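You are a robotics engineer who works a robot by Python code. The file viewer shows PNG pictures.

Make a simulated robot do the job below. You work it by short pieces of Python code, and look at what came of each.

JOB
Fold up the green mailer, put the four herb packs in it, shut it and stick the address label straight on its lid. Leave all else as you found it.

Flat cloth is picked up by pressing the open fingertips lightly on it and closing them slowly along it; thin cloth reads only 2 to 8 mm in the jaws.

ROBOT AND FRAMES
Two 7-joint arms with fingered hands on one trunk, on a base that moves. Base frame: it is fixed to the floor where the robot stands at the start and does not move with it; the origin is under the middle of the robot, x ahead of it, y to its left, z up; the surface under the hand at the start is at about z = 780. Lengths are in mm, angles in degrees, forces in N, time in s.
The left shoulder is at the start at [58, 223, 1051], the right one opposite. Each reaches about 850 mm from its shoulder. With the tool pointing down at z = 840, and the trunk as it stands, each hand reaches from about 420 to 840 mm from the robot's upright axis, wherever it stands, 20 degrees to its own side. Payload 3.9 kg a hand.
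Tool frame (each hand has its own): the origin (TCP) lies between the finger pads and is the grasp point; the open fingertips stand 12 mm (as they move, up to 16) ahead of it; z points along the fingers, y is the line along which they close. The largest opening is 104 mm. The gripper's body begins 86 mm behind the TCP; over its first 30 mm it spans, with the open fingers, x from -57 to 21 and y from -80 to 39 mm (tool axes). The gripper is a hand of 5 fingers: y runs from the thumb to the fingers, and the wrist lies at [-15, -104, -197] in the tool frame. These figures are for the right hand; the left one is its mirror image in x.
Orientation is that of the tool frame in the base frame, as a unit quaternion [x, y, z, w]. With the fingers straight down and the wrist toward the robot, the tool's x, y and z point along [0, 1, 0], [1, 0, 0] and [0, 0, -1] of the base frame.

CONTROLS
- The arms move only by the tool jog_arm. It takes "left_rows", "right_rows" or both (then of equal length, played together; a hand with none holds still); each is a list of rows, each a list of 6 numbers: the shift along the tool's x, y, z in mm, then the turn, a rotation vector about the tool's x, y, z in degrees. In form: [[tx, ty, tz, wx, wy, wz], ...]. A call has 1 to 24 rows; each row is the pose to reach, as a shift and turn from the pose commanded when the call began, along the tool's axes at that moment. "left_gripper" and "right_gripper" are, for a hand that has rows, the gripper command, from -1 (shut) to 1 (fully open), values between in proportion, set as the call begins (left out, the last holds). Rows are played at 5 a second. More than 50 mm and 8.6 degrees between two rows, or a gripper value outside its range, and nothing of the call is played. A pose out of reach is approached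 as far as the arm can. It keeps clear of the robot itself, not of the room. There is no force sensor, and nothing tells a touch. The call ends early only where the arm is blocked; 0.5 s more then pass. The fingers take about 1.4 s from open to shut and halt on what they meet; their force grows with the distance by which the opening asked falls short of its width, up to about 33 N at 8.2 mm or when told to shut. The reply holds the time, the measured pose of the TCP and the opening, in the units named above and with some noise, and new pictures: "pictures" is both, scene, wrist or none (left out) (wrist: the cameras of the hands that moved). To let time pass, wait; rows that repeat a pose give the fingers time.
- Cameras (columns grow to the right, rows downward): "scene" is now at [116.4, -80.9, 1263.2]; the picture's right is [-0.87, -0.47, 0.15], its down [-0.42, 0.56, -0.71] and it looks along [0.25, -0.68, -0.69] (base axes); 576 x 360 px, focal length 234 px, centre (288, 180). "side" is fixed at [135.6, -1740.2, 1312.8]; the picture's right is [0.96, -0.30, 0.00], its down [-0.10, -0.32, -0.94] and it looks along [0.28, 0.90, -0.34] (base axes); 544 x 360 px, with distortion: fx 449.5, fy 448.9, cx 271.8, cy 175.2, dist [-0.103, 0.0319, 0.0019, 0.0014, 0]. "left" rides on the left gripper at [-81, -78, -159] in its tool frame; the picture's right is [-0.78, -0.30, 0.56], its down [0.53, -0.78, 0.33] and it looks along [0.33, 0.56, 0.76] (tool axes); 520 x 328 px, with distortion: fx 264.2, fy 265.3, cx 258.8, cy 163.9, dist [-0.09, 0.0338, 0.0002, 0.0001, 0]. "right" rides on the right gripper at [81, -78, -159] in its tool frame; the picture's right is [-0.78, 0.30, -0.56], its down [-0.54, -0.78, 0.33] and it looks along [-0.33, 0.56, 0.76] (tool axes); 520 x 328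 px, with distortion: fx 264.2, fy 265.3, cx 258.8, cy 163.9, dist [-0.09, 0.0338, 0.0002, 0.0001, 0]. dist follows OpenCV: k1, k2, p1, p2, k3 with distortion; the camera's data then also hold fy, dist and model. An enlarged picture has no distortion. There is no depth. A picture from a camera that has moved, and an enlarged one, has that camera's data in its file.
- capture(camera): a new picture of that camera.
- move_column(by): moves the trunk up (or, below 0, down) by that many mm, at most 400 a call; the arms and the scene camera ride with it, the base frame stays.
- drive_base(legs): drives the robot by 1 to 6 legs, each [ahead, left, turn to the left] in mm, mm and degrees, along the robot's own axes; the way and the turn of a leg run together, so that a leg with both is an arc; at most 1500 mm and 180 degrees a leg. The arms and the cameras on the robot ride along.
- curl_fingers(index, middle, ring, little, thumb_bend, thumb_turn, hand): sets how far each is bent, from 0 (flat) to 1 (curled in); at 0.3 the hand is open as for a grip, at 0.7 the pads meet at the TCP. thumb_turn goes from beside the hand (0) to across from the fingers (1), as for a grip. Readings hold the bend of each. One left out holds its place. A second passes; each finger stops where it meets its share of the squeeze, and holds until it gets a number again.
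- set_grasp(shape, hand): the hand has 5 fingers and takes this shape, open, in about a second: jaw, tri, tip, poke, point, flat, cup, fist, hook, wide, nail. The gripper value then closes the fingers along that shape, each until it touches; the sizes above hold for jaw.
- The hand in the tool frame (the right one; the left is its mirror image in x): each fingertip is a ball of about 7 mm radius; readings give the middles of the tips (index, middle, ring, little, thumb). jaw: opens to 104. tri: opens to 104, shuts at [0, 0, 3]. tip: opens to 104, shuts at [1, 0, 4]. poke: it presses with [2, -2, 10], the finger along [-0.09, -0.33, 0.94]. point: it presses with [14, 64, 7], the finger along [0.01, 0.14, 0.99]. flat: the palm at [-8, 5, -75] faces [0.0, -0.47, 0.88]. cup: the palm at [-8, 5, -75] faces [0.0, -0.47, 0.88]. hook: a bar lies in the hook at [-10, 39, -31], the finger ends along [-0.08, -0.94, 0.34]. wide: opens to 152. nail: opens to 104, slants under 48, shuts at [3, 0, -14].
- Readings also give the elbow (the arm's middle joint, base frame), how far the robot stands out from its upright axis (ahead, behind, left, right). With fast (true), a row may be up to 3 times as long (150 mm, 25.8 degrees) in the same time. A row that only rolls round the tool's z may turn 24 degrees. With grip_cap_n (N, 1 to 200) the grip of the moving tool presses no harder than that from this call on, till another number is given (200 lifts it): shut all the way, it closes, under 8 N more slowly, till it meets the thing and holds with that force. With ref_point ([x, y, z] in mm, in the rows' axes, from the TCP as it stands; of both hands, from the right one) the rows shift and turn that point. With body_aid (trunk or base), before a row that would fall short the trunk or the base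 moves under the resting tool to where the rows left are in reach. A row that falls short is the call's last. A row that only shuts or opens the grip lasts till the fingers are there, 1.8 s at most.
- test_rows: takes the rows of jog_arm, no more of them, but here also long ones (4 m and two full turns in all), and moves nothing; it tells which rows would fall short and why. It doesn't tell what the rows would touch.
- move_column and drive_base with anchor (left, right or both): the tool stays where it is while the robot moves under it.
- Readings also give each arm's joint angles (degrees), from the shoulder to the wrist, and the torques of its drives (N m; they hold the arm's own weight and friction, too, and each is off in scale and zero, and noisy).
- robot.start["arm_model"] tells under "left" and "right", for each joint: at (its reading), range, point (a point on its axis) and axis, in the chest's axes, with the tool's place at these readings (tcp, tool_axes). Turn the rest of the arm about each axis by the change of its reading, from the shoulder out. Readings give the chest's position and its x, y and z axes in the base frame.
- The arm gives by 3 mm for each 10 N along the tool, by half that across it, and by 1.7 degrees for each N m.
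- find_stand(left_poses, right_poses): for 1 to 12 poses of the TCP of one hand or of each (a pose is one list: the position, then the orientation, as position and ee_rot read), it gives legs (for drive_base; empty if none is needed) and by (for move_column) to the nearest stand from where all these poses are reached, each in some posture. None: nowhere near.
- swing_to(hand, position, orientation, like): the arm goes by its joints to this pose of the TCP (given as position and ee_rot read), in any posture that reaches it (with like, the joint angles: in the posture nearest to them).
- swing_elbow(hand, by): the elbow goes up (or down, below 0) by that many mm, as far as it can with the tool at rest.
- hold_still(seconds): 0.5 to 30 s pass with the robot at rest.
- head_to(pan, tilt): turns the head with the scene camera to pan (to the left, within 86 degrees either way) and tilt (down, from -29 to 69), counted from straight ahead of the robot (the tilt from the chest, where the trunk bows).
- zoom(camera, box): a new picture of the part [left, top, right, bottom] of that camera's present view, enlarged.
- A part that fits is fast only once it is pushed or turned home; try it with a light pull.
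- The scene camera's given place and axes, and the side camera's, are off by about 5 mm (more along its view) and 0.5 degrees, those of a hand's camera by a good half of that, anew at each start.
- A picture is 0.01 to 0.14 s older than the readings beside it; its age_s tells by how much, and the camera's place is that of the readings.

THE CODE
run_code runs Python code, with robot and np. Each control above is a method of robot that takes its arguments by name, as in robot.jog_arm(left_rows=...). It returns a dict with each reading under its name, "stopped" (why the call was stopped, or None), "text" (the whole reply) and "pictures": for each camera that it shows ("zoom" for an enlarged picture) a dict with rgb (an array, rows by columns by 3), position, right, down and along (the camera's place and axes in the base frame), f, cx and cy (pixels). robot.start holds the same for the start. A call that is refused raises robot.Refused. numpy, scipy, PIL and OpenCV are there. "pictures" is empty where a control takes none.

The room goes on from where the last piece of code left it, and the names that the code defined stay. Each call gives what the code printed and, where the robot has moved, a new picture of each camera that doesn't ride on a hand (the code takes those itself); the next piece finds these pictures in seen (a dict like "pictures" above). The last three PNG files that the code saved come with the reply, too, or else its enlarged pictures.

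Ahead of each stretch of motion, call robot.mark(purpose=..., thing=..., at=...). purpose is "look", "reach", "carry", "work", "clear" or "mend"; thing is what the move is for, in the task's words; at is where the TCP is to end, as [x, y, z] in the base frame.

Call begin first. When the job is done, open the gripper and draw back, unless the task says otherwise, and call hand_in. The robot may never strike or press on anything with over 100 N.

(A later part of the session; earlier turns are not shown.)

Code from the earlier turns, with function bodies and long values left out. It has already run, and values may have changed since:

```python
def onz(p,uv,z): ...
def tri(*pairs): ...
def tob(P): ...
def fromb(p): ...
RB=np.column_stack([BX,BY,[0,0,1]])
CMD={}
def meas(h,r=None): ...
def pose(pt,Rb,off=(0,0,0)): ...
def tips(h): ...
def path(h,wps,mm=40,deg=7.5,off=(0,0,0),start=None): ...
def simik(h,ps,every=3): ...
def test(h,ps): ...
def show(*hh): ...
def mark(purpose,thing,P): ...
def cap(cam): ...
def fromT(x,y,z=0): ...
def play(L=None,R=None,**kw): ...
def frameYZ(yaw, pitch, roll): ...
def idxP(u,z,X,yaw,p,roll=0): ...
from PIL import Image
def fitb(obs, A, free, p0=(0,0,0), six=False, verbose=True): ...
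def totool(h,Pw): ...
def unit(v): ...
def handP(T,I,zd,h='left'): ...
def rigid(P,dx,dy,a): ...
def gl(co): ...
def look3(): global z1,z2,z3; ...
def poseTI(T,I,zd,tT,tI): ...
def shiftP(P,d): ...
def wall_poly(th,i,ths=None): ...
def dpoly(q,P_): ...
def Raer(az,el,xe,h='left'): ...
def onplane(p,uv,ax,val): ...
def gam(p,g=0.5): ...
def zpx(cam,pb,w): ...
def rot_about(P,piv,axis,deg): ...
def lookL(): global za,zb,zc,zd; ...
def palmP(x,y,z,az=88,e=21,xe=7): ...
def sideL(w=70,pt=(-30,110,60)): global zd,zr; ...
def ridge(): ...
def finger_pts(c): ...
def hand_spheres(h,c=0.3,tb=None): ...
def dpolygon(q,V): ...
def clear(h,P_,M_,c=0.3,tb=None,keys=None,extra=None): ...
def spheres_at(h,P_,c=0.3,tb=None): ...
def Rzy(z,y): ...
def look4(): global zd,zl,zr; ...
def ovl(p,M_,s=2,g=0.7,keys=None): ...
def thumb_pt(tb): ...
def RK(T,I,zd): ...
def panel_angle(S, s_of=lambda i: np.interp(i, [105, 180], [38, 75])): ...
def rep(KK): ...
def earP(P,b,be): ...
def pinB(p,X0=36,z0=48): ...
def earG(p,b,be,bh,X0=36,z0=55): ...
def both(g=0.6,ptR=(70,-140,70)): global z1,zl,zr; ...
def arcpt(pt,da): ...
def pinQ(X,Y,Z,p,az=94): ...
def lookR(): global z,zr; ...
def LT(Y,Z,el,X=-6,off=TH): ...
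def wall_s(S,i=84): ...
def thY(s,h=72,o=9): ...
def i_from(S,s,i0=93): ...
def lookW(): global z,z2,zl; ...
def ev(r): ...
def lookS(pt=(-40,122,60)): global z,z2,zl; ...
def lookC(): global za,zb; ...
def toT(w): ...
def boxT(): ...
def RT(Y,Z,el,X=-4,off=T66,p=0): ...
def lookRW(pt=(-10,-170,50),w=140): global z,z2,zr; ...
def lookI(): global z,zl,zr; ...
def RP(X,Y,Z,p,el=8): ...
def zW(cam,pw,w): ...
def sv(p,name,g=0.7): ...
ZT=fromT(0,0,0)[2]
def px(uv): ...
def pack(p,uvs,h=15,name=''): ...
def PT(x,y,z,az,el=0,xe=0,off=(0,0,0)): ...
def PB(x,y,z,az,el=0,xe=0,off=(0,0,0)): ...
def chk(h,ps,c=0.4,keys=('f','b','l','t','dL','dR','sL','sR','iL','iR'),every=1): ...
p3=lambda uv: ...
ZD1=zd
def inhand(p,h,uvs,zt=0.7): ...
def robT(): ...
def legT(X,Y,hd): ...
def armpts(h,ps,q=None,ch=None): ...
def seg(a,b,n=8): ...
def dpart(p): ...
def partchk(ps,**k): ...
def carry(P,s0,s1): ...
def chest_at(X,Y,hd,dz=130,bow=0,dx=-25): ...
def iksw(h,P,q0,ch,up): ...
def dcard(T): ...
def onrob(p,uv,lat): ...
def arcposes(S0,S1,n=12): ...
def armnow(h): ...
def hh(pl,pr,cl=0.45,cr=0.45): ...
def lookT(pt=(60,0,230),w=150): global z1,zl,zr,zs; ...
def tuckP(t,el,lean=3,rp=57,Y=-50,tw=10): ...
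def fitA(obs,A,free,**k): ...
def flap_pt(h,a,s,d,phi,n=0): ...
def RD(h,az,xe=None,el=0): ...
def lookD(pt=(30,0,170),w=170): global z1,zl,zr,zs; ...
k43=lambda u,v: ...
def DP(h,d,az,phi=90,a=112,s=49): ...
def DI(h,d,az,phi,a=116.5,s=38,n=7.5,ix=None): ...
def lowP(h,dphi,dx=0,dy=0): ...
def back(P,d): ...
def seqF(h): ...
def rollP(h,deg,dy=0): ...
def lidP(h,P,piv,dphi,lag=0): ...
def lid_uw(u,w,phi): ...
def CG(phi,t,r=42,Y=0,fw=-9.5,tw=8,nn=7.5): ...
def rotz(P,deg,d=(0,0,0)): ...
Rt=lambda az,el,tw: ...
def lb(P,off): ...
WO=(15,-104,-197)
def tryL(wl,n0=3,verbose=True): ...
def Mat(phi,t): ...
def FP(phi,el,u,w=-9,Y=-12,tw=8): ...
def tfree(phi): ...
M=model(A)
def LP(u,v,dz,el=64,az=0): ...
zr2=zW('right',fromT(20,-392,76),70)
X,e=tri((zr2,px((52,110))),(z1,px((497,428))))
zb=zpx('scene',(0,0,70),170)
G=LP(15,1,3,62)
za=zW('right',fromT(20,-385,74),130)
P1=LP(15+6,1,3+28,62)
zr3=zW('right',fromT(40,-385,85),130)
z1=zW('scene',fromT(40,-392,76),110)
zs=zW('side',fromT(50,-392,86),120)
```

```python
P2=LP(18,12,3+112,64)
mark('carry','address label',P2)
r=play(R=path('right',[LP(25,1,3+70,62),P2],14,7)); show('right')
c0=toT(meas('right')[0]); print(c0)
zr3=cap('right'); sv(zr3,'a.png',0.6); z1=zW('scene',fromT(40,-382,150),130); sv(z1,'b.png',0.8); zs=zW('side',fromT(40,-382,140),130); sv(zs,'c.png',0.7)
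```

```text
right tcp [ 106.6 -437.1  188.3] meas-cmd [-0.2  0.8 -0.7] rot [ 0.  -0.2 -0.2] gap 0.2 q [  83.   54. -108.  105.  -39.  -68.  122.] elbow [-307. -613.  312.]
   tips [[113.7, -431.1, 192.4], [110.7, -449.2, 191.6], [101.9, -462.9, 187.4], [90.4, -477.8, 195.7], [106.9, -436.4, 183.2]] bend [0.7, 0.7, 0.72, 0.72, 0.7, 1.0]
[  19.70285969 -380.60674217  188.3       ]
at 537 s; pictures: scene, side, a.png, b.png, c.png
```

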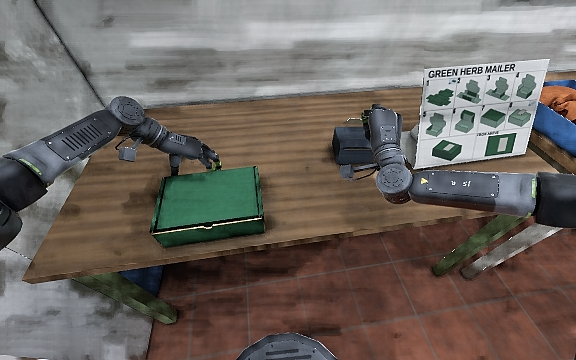

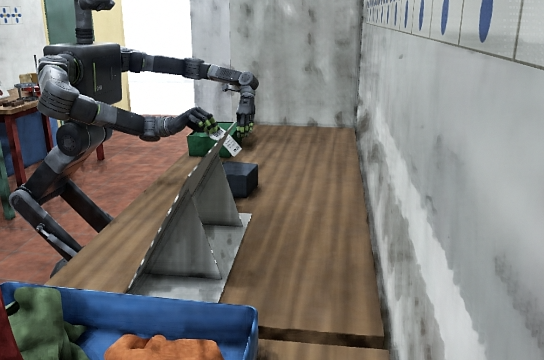

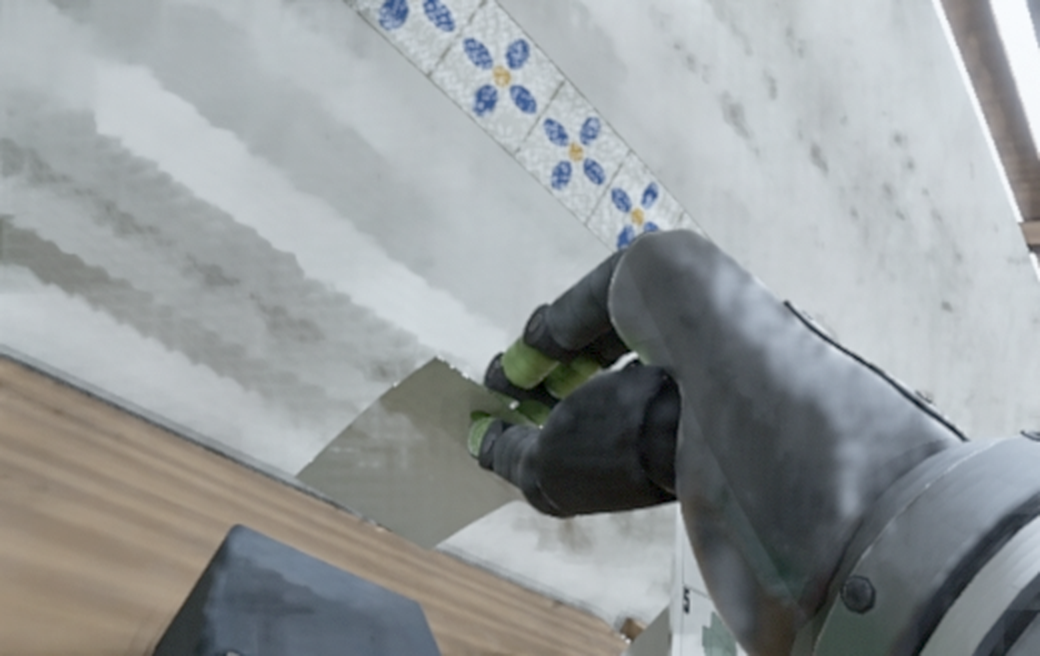

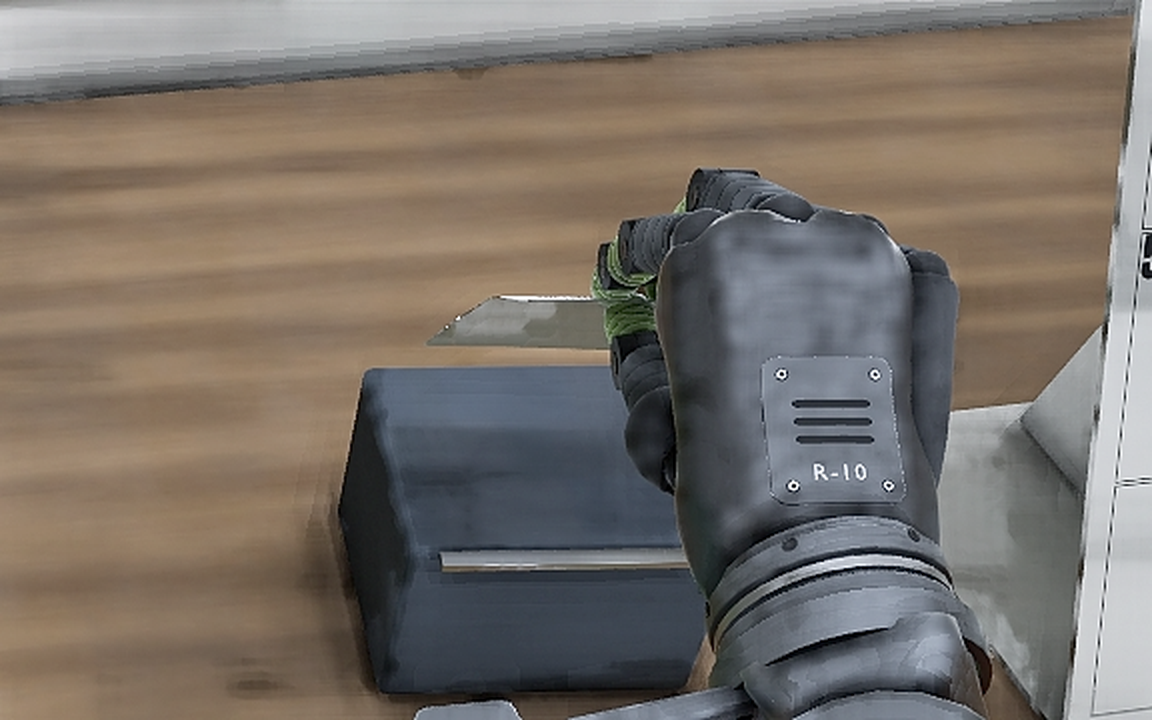

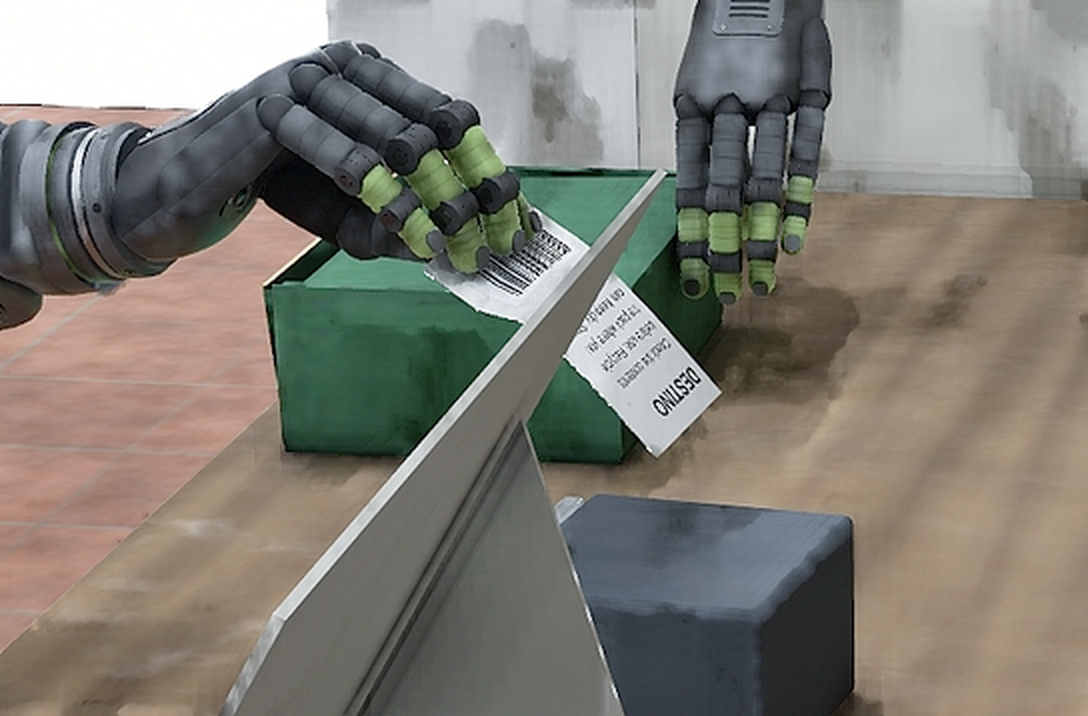

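```python
zr4=zW('right',fromT(50,-380,150),110); sv(zr4,'a.png',0.6)
Pm=meas('right')
LC={}
for nm,prs in dict(farL=[(zr3,(297,477)),(z1,(427,344)),(zs,(721,393))],farR=[(zr3,(430,548)),(zs,(657,457))],nearL=[(zr3,(437,357)),(z1,(497,295))]).items():
    X,e=tri(*[(p,px(uv)) for p,uv in prs]); LC[nm]=X; print(nm,np.round(toT(X),1),e,'tool',np.round(Pm[1].T@(X-Pm[0]),1))
print(np.linalg.norm(LC['farL']-LC['farR']),np.linalg.norm(LC['farL']-LC['nearL']))
d=toT(LC['farL'])-toT(LC['farR']); print('far edge normal az',np.degrees(np.arctan2(d[1],d[0]))-90)
d=toT(LC['farL'])-toT(LC['nearL']); print('left edge az',np.degrees(np.arctan2(d[1],d[0])),'slope',np.degrees(np.arctan2(d[2],np.hypot(d[0],d[1]))))
```

```text
farL [  96.9 -349.9  121.3] [1.4, 1.5, 0.3] tool [ 41.2 -28.8  94.2]
farR [  88.8 -423.5  118.3] [0.6, 0.6] tool [-32.9 -30.5  97.5]
nearL [  17.3 -339.1  196.8] [4.0, 4.0] tool [ 40.7   4.  -11.1]
74.18509263217473 110.21239763329022
far edge normal az -6.305439423143312
left edge az -7.690323719604349 slope -43.17214937975865
at 537 s; pictures: a.png
```

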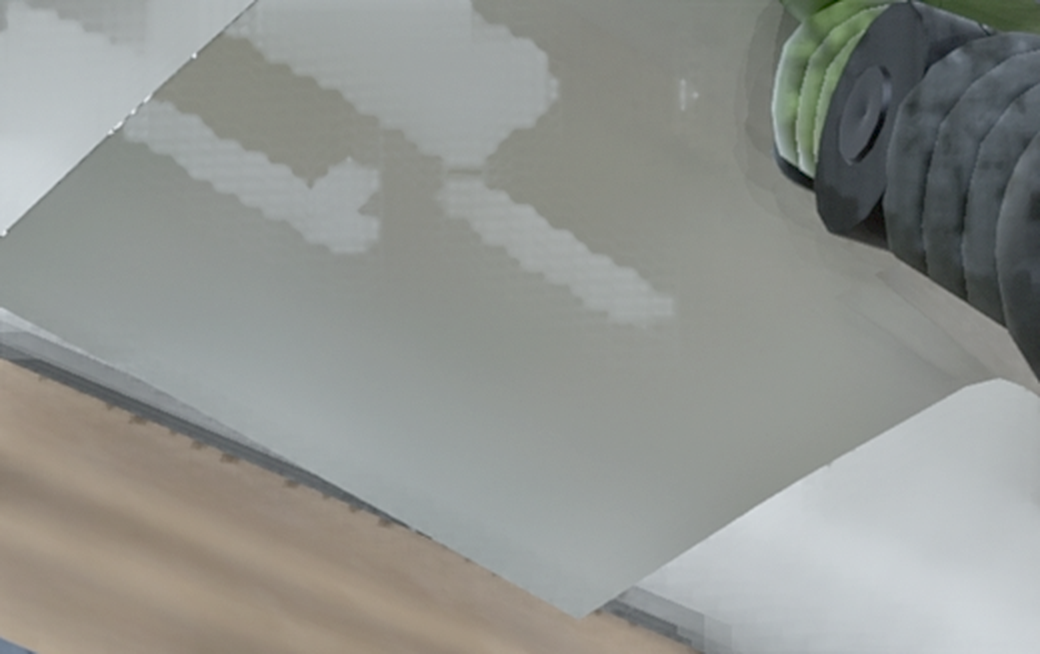

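```python
FE=np.array([4.1,-29.6,95.8]); YL=-20; ZL=82.3
def RP(x,h,el=64,az=-2,dy=0): # TCP over lid
    return PB(x,YL-1+dy,ZL+h,az,el,0)
H0=RP(-14,68.5+13)
print('far edge',lb(H0,FE))
wr=[PT(-30,-200,190,-5,64,0),PT(-98,-30,182,-1,64,0),H0]
pr=path('right',wr,36,7)
lay=[RP(-14,68),RP(-22,57),RP(-29,46),RP(-34,35,62),RP(-37,25,60)]
simik('right',pr+lay,3); test('right',pr+lay)
for p in pr[-4:]+lay: print(np.round(tob(p[0])),clear('right',p,M,0.7))
# left: fingertips line along X, thumb raised
LM=np.array([11,32.4,3.5])   # middle tip at g=-0.06 (left)
def LPp(x,y,z,az=-80,el=-14,tw=-5): return pose((x,y,z),Rt(az,el,tw),LM)
LH=LPp(82,0,135); LT=LPp(44,YL,ZL+7.5)
for nm,P in (('LH',LH),('LT',LT)):
    print(nm,[lb(P,o).tolist() for o in [(-6,32.4,4),(11,32.4,4),(28,33,0),(0,-32,3),(-81,-78,-159),WO]],clear('left',P,M,0.51))
pl=path('left',[shiftP(CMD['left'],(14,0,14)),shiftP(CMD['left'],(14,0,55)),LH],25,6)
for p in pl: print(np.round(tob(p[0])),clear('left',p,M,0.4))
simik('left',pl+[LT],3); test('left',pl+[LT]); print(hh([LH],pr+lay,0.51,0.7),hh([LT],lay,0.51,0.7))
```

```text
far edge [ 59.2 -19.5  95.2]
0 [  82.   52. -108.  107.  -38.  -71.  120.] 0.0 elbow [-298. -602.  309.] wrist [-124. -389.  182.]
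3 [  80.   42. -107.  112.  -35.  -83.  112.] 0.0 elbow [-257. -563.  292.] wrist [-147. -303.  182.]
6 [  78.   29. -106.  113.  -34.  -93.  105.] 0.0 elbow [-219. -505.  271.] wrist [-173. -220.  181.]
9 [  75.   16. -106.  111.  -34. -101.  100.] 0.0 elbow [-194. -436.  248.] wrist [-205. -142.  177.]
12 [  71.    1. -106.  103.  -35. -106.   97.] 0.0 elbow [-188. -352.  226.] wrist [-232.  -59.  165.]
15 [  67.   -5. -109.   95.  -37. -106.   99.] 0.0 elbow [-198. -319.  205.] wrist [-245.  -28.  132.]
18 [  64.   -5. -110.   95.  -36. -107.  100.] 0.0 elbow [-208. -318.  188.] wrist [-260.  -28.  115.]
right every row is in reach
right fingertips at the last pose, as now bent (base frame): [[419.0, 63.0, 890.0], [411.0, 47.0, 889.0], [398.0, 35.0, 886.0], [383.0, 25.0, 896.0], [410.0, 60.0, 882.0]]
[   8. -112.  183.] {'Z': (126, 39)}
[ -3. -84. 182.] {'Z': (125, 39)}
[ -8. -52. 173.] {'Z': (116, 39)}
[-14. -21. 164.] {'Z': (107, 39)}
[-14. -21. 150.] {'Z': (93, 39)}
[-22. -21. 139.] {'Z': (82, 39)}
[-29. -21. 128.] {'Z': (71, 39)}
[-34. -21. 117.] {'Z': (68, 39)}
[-37. -21. 107.] {'f': (8, 26), 'l': (8, 25), 't': (8, 26), 'Z': (66, 39)}
LH [[65.3, -3.2, 136.0], [81.9, 0.1, 134.5], [99.2, 1.9, 136.8], [60.5, 59.3, 152.0], [-5.8, 51.6, 326.6], [88.5, 86.6, 361.5]] {'Z': (127, 11)}
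LT [[27.3, -23.2, 90.8], [43.9, -19.9, 89.3], [61.2, -18.1, 91.6], [22.5, 39.3, 106.8], [-43.8, 31.6, 281.4], [50.5, 66.6, 316.3]] {'b': (14, 23), 'l': (-1, 11), 'Z': (82, 11)}
[114.  44.  76.] {'Z': (65, 5)}
[114.  44.  96.] {'Z': (86, 5)}
[114.  44. 117.] {'Z': (106, 5)}
[ 98.  39. 127.] {'Z': (112, 11)}
[ 82.  34. 137.] {'Z': (118, 11)}
[ 66.  28. 147.] {'Z': (124, 11)}
0 [ 83.  34. -84.  52. 118. -71. -73.] 0.0 elbow [-159.  249.  306.] wrist [126. 149. 273.]
3 [ 90.  36. -87.  61. 115. -73. -60.] 0.0 elbow [-161.  260.  338.] wrist [112. 129. 331.]
6 [ 92.  39. -94.  82. 106. -68. -35.] 0.0 elbow [-168.  274.  346.] wrist [ 51.  67. 317.]
left every row is in reach
left fingertips at the last pose, as now bent (base frame): [[461.0, 6.0, 866.0], [478.0, 2.0, 864.0], [493.0, -3.0, 866.0], [510.0, -10.0, 884.0], [496.0, 115.0, 896.0]]
[274, 253, 234, 217, 203, 192, 186, 158, 132, 108, 88, 73, 61, 63, 61, 67, 73, 79, 82] [22, 33, 41, 45, 46]
at 537 s; pictures: scene, side
```

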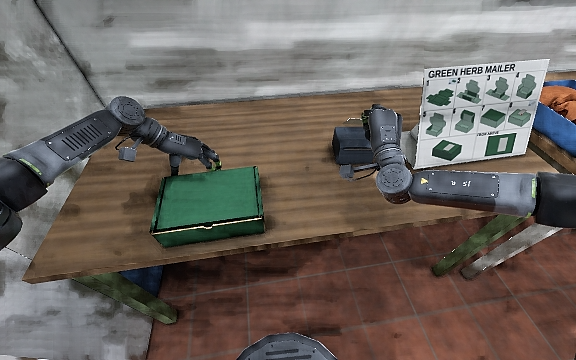

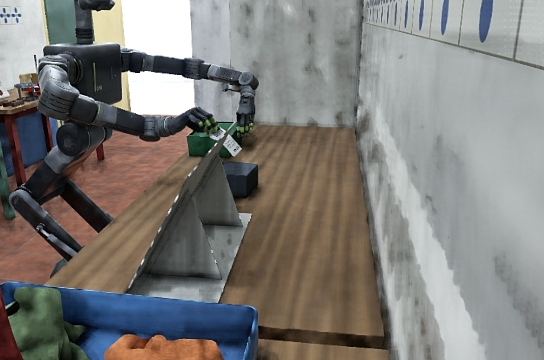

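```python
mark('carry','address label',H0)
r=play(L=pl,R=pr,lg=-0.06); print(r['stopped']); show('left','right')
zl=cap('left'); zr=cap('right'); z1=zpx('scene',(10,0,90),160); zs=zpx('side',(10,-20,100),130)
Image.fromarray(np.hstack([gam(zl,0.65),gam(zr,0.65)])).resize((1560,492),Image.LANCZOS).save('a.png'); sv(zs,'b.png',0.7); sv(z1,'c.png',0.7)
```

```text
None
left tcp [ 66.1  28.3 149.2] meas-cmd [-0.2  0.2  2. ] rot [-0.3  0.  -0. ] gap 48.8 q [ 96.  37. -92.  70. 111. -75. -42.] elbow [-165.  259.  366.]
   tips [[65.2, -2.0, 138.6], [81.1, 0.5, 136.8], [97.6, 2.8, 139.7], [116.1, 1.4, 149.1], [60.1, 59.7, 153.9]] bend [0.51, 0.51, 0.51, 0.51, 0.51, 1.0]
right tcp [-14.2 -18.8 161.8] meas-cmd [-0.2  2.2 -2. ] rot [-0.3  0.1 -0.4] gap 0.2 q [ 58.  -2. -95.  97. -48. -97.  87.] elbow [-228. -331.  163.]
   tips [[-8.7, -13.6, 164.6], [-8.6, -30.3, 165.1], [-15.7, -45.0, 161.0], [-25.3, -61.1, 169.5], [-14.3, -19.2, 156.2]] bend [0.7, 0.71, 0.72, 0.72, 0.71, 1.0]
at 541 s; pictures: scene, side, a.png, b.png, c.png
```

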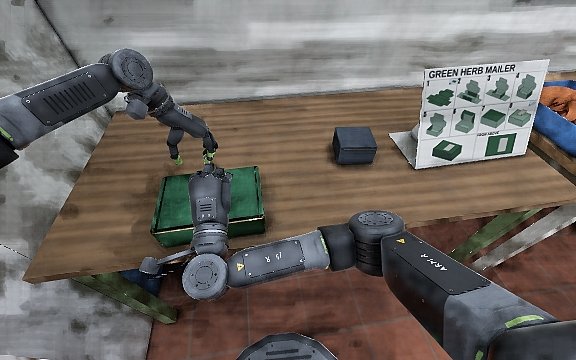

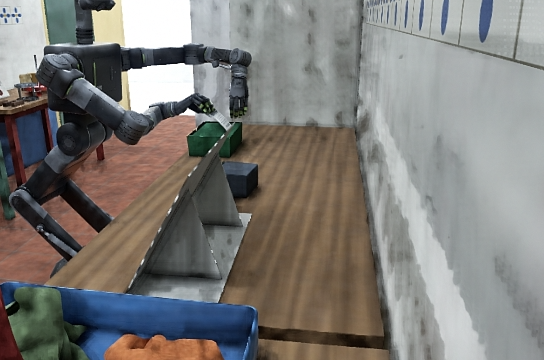

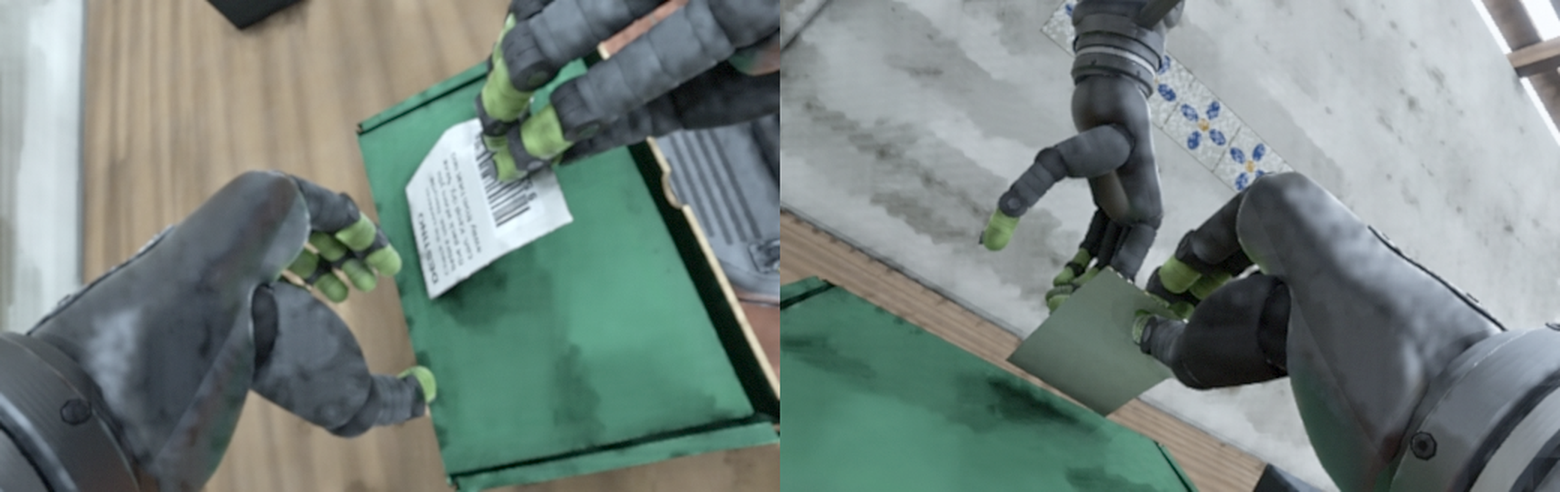

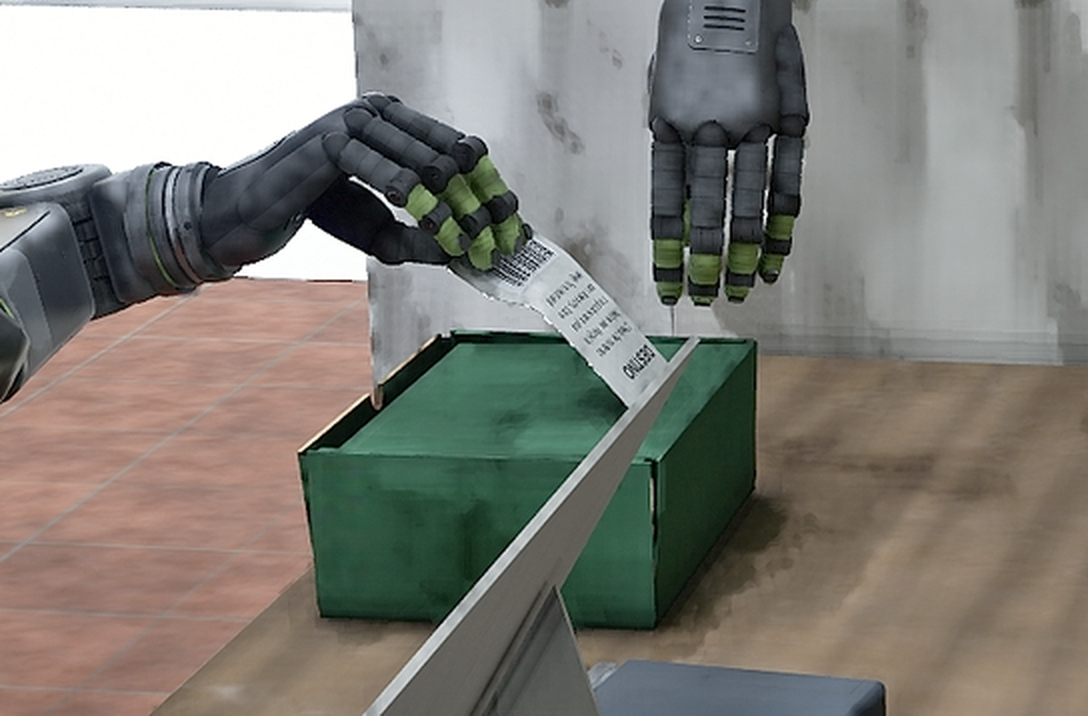

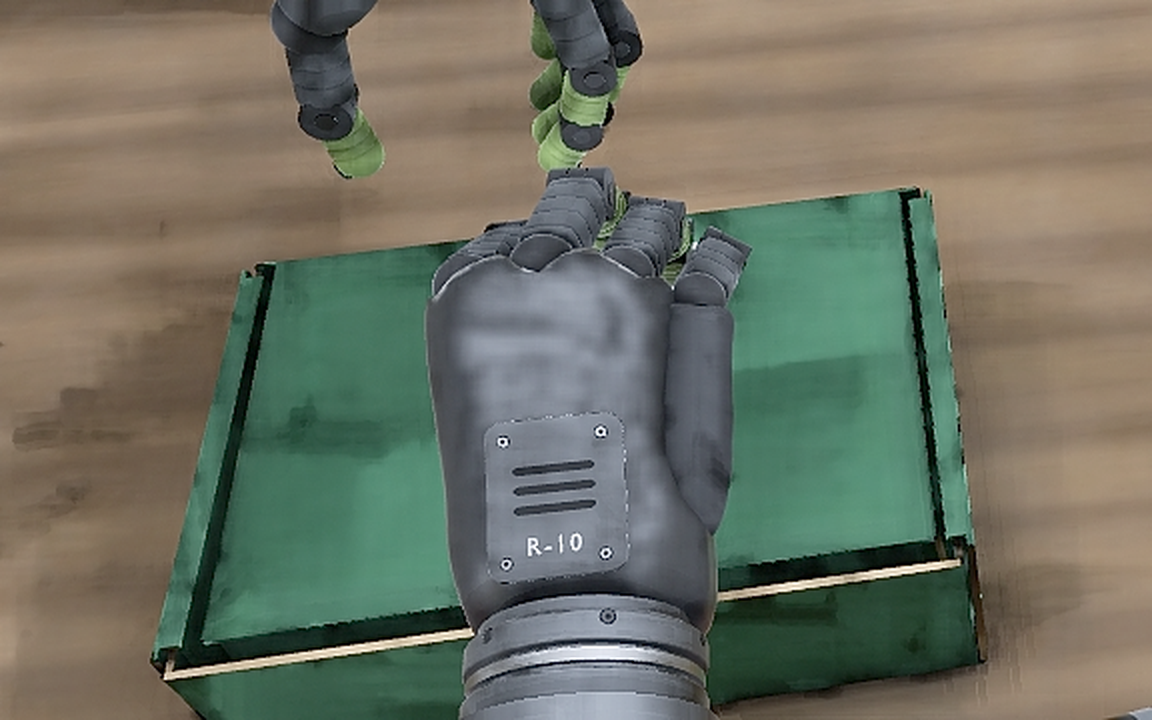

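```python
zla=zpx('left',(25,-10,100),135); zra=zpx('right',(50,-20,110),120)
sv(zla,'a.png',0.7); sv(zra,'b.png',0.6); sv(zl,'c.png',0.7)
```

```text
at 541 s; pictures: a.png, b.png, c.png
```

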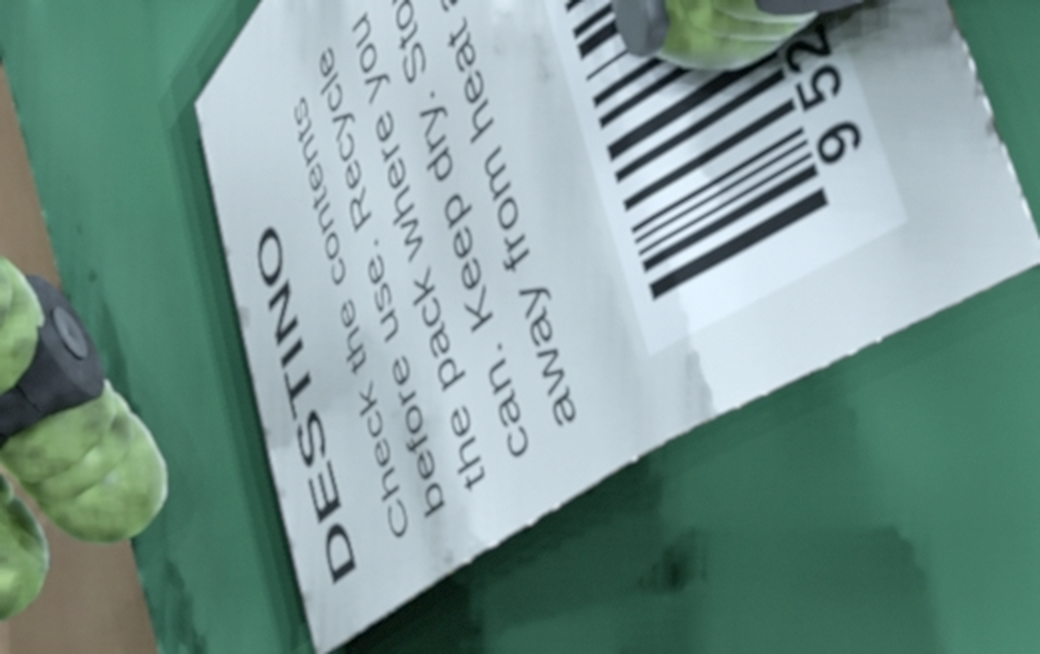

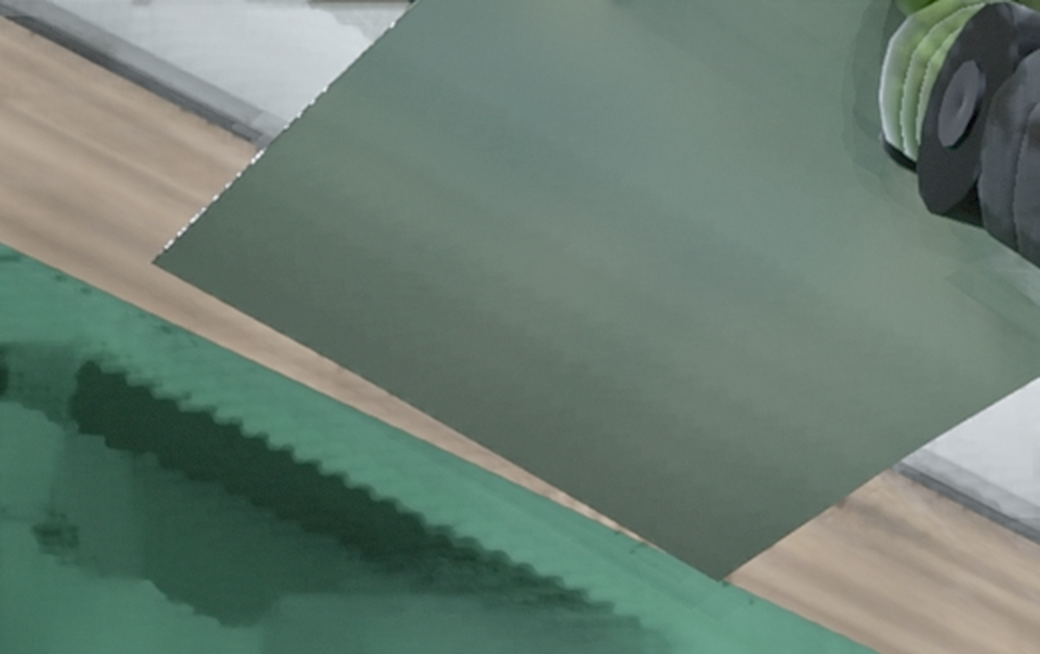

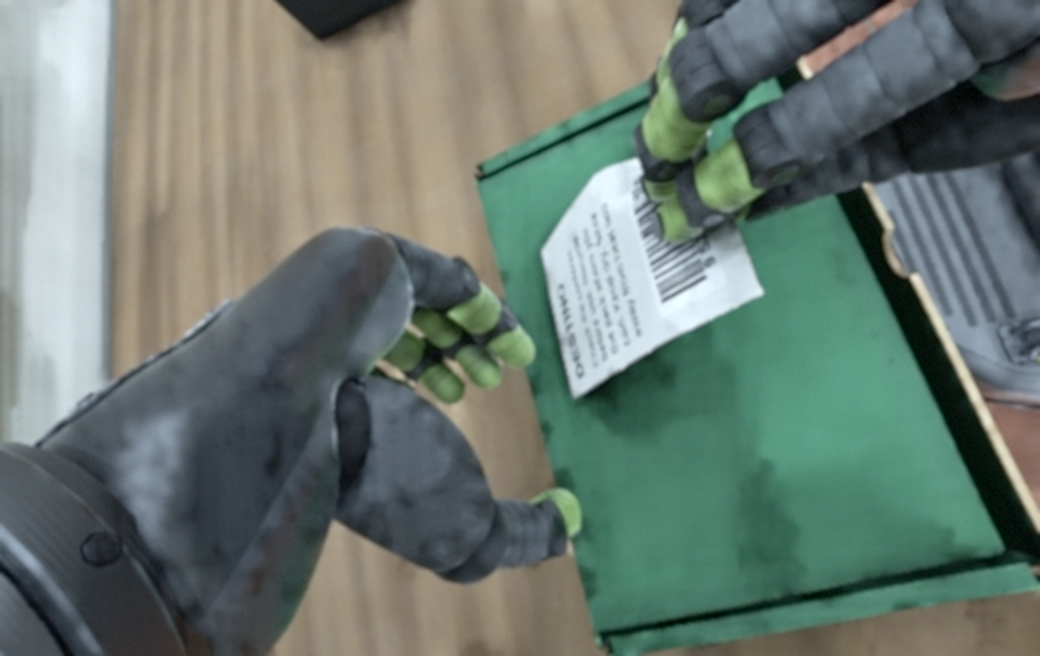

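```python
fl,e1=tri((zla,px((317,657))),(zra,px((152,263)))); fr,e2=tri((zla,px((195,103))),(zra,px((720,581))))
nl,e3=tri((zl,px((763,293))),(zr,px(k43(1107-780,267))))
print('farL',tob(fl).round(1),e1,'farR',tob(fr).round(1),e2,'nearL',tob(nl).round(1),e3,np.linalg.norm(fl-fr))
lc=[tob(onz(zl,px(uv),ZT+z)).round(1) for uv,z in [((478,181),83),((597,634),83),((1005,551),80.5)]]
print(lc)
d=lc[1]-lc[0]; print('lid back edge normal az',np.degrees(np.arctan2(d[1],d[0]))-90); d=lc[1]-lc[2]; print('lid left edge az',np.degrees(np.arctan2(d[1],d[0])))
a=tob(onz(zla,px((2,60)),ZT+83)); b=tob(onz(zla,px((160,652)),ZT+83)); d=b-a; print(a.round(1),b.round(1),np.degrees(np.arctan2(d[1],d[0]))-90)
d=tob(fl)-tob(fr); print('label far edge normal az',np.degrees(np.arctan2(d[1],d[0]))-90,'roll',np.degrees(np.arcsin(d[2]/np.linalg.norm(d))))
d=tob(fl)-tob(nl); print('label left edge az',np.degrees(np.arctan2(d[1],d[0])))
s1=[tob(onz(z1,px(uv),ZT+z)).round(1) for uv,z in [((900,191),83),((276,263),83),((201,643),80.5),((934,540),80.5)]]; print(s1)
Pm=meas('right'); print('tool',[np.round(Pm[1].T@(X-Pm[0]),1) for X in (fl,fr,nl)])
```

```text
farL [60.4 17.4 95.7] [0.8, 0.8] farR [ 56.  -58.   92.2] [0.6, 0.6] nearL [-22.7  18.1 172.3] [0.3, 0.3] 75.57938569102893
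[array([  82.6, -118.2,   83. ]), array([ 84. , 120.5,  83. ]), array([-76.6, 119.1,  80.5])]
lid back edge normal az -0.33604177446299843
lid left edge az 0.49945242557934316
[ 84.3 -80.1  83. ] [84.4  9.3 83. ] -0.08765589454260692
label far edge normal az -3.297835420427603 roll 2.6814781263853424
label left edge az -0.47237221077965597
[array([  82.5, -119.8,   83. ]), array([ 83.7, 116.4,  83. ]), array([-78.3, 115.7,  80.5]), array([ -79.2, -118.1,   80.5])]
tool [array([ 39.6, -27. ,  94.6]), array([-35.9, -31. ,  95.2]), array([ 36.5,   5.2, -13.7])]
at 541 s; pictures: none, as the robot has not moved
```

```python
Hc=CMD['right']; c0=tob(Hc[0])
H1=rot_about(rot_about(Hc,c0,(0.735,0,-0.678),-3.9),c0,(0,0,1),0.5)
def LY(dx,h,pitch=0):
    P=rot_about(H1,c0,(0,1,0),pitch)   # + pitches nose down
    return shiftP(P,(dx+1,0,h-79.2))
lay=[LY(0,73),LY(-1,66),LY(-8.5,57),LY(-15.5,46),LY(-20.5,35,2),LY(-23.5,24,4)]
for p in lay: print(np.round(tob(p[0]),1),np.round(RB.T@p[1][:,1],2),clear('right',p,M,0.7))
mark('carry','address label',lay[-1])
r=play(R=lay); show('right')
zl=cap('left'); zr=cap('right'); zs=zpx('side',(10,-20,100),110)
sv(zl,'a.png',0.7); sv(zs,'b.png',0.7); sv(zr,'c.png',0.65)
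```

```text
[-13.  -21.  157.6] [0.44 0.05 0.9 ] {'Z': (101, 39)}
[-14.  -21.  150.6] [0.44 0.05 0.9 ] {'Z': (94, 39)}
[-21.5 -21.  141.6] [0.44 0.05 0.9 ] {'Z': (85, 39)}
[-28.5 -21.  130.6] [0.44 0.05 0.9 ] {'Z': (74, 39)}
[-33.5 -21.  119.6] [0.47 0.05 0.88] {'Z': (71, 39)}
[-36.5 -21.  108.6] [0.5  0.05 0.87] {'f': (10, 26), 'l': (9, 25), 't': (9, 26), 'Z': (68, 39)}
right tcp [-38.2 -19.8 106.9] meas-cmd [-1.7  1.2 -1.7] rot [-0.4 -0.1  0.1] gap 0.2 q [  54.    0. -100.   97.  -48.  -95.   89.] elbow [-239. -341.  145.]
   tips [[-32.9, -14.1, 109.1], [-31.7, -30.7, 110.4], [-38.1, -46.0, 107.5], [-46.0, -62.3, 117.3], [-38.7, -20.5, 101.3]] bend [0.7, 0.71, 0.72, 0.72, 0.7, 1.0]
at 543 s; pictures: scene, side, a.png, b.png, c.png
```

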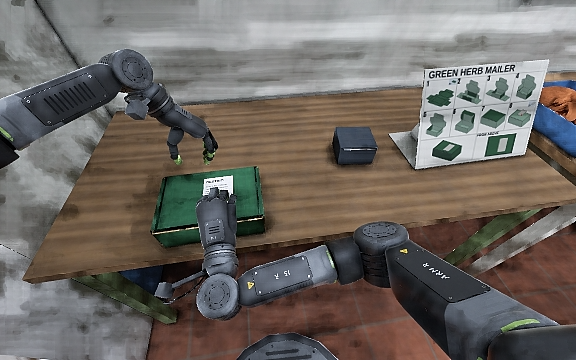

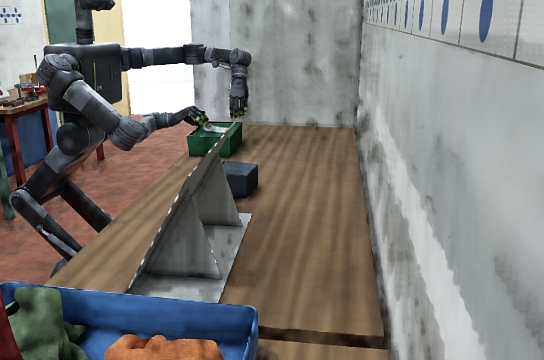

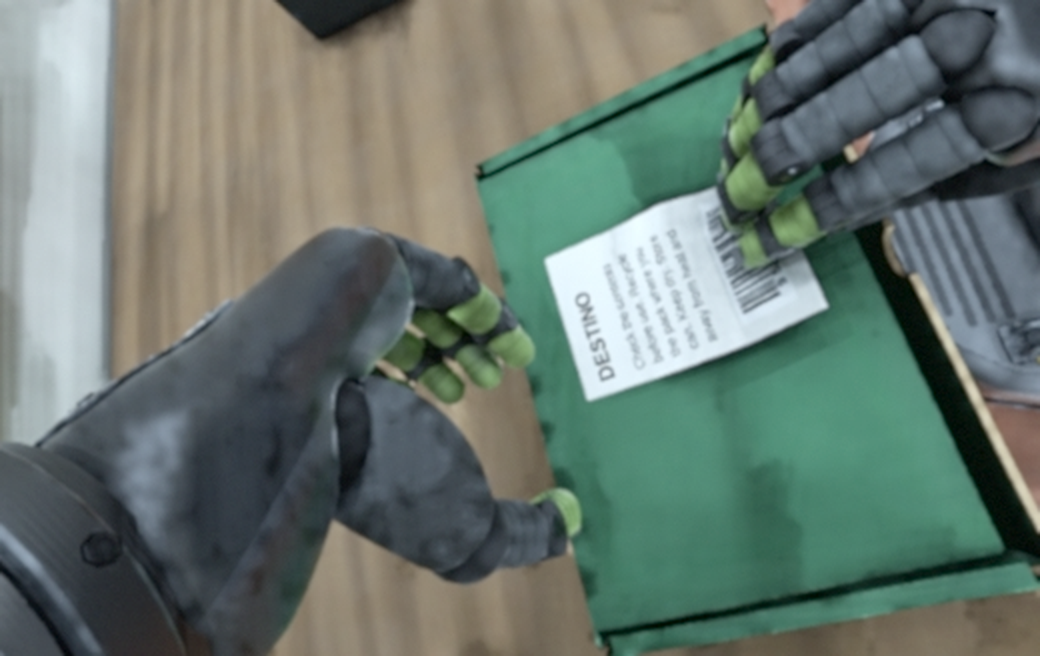

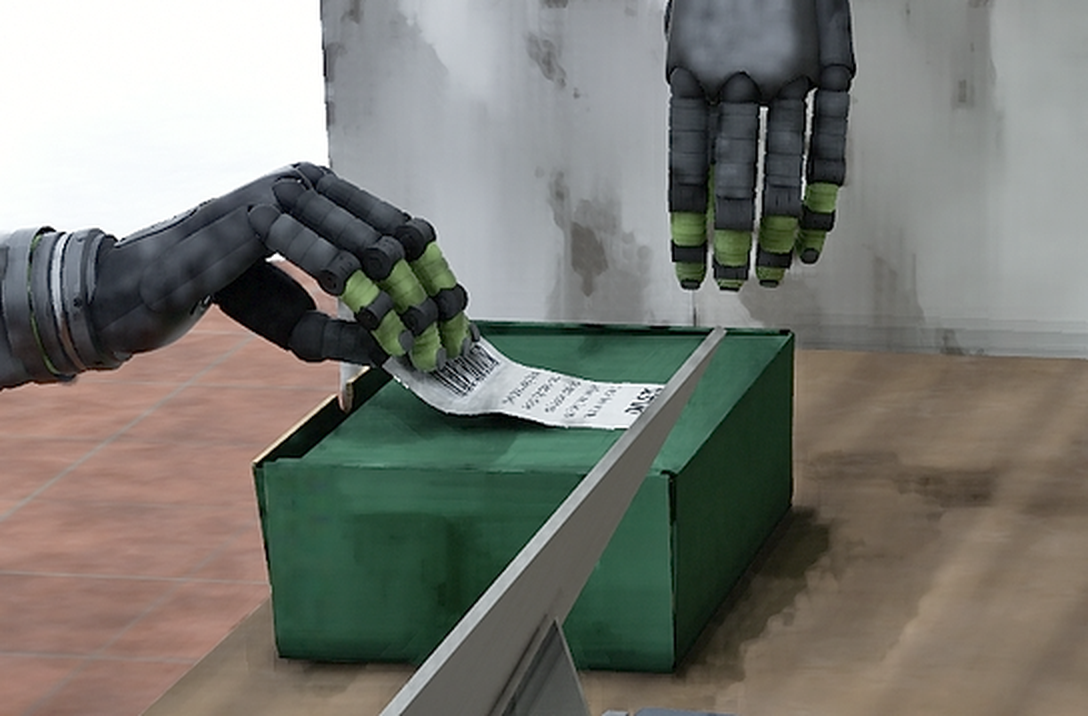

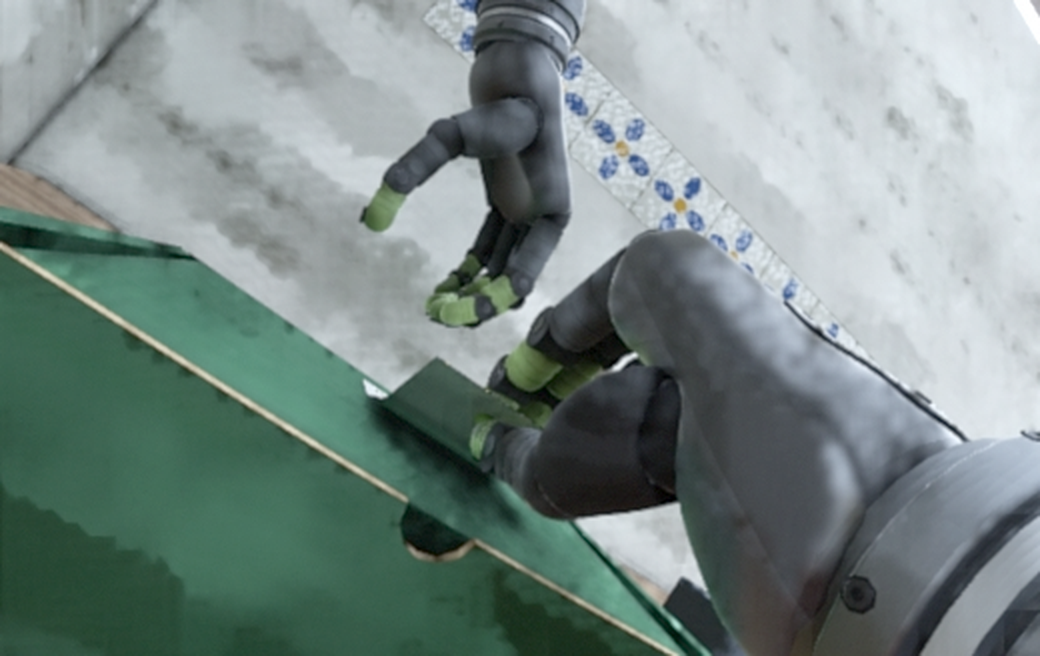

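```python
z1=zpx('scene',(30,-10,83),130); sv(z1,'a.png',0.8)
zla=zpx('left',(22,-18,85),150); sv(zla,'b.png',0.7)
a=tob(onz(zl,px((545,259)),ZT+83.2)); b=tob(onz(zl,px((589,401)),ZT+83.2)); d=b-a; print(a.round(1),b.round(1),np.linalg.norm(d),np.degrees(np.arctan2(d[1],d[0]))-90)
nl,e3=tri((zl,px((829,306))),(zr,px((436,357)))); print(tob(nl).round(1),e3); d=b-tob(nl); print(np.degrees(np.arctan2(d[1],d[0])))
```

```text
[ 58.  -56.9  83.2] [57.2 19.7 83.2] 76.665695594295 0.6026676257611712
[-49.1  17.8 113.6] [0.8, 0.8]
1.065099425977661
at 543 s; pictures: a.png, b.png
```

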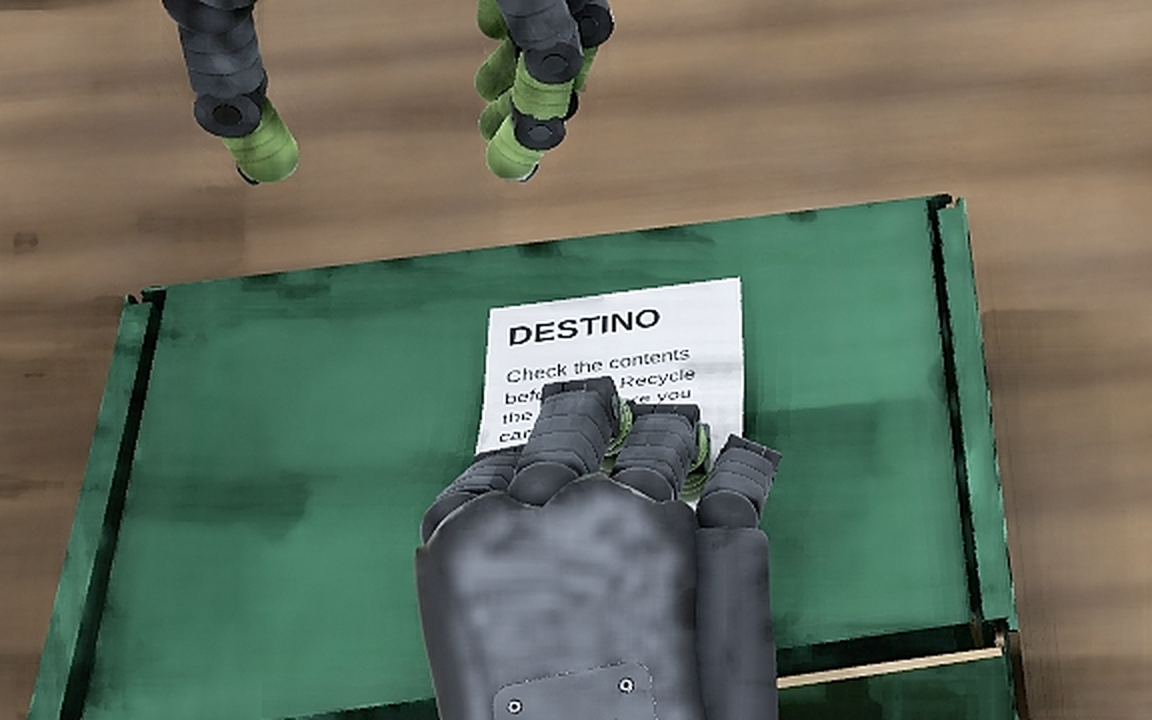

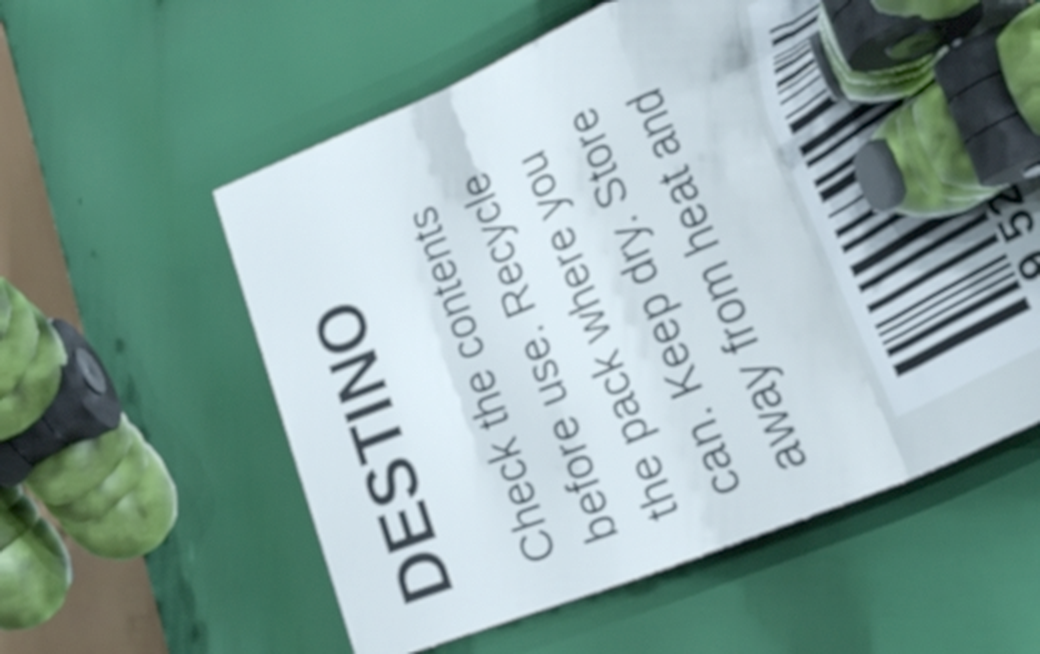

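```python
LT=LPp(47,-19,84,tw=-4)
print([lb(LT,o).tolist() for o in [(-6,32.4,4),(11,32.4,4),(28,33,0),(0,-32,3)]],hh([LT],[CMD['right']],0.51,0.7))
pl=path('left',[shiftP(LT,(2,1,20))],22,7)+path('left',[LT],7,7,start=shiftP(LT,(2,1,20)))
mark('work','address label (press far end)',LT)
r=play(L=pl); show('left','right')
zl=cap('left'); zs=zpx('side',(10,-20,100),110); sv(zl,'a.png',0.7); sv(zs,'b.png',0.7)
```

```text
[[30.3, -22.1, 84.7], [46.9, -18.9, 83.5], [64.1, -17.1, 86.1], [25.4, 40.3, 100.8]] [49]
left tcp [ 30.8   6.3 100.1] meas-cmd [-0.4 -2.8  4.1] rot [-0.6 -0.4  0.2] gap 48.3 q [ 93.  40. -96.  82. 106. -66. -35.] elbow [-171.  273.  350.]
   tips [[29.5, -24.0, 90.7], [46.4, -18.6, 89.4], [62.5, -19.2, 91.4], [80.8, -20.6, 101.3], [24.8, 37.7, 104.5]] bend [0.52, 0.53, 0.51, 0.51, 0.51, 1.0]
right tcp [-38.  -19.9 107. ] meas-cmd [-1.5  1.1 -1.6] rot [-0.3 -0.1  0.1] gap 0.2 q [  54.    0. -100.   97.  -48.  -95.   89.] elbow [-239. -341.  145.]
   tips [[-32.7, -14.2, 109.2], [-31.5, -30.9, 110.5], [-37.9, -46.1, 107.5], [-45.8, -62.4, 117.4], [-39.0, -19.9, 100.9]] bend [0.71, 0.71, 0.72, 0.72, 0.7, 1.0]
at 544 s; pictures: scene, side, a.png, b.png
```

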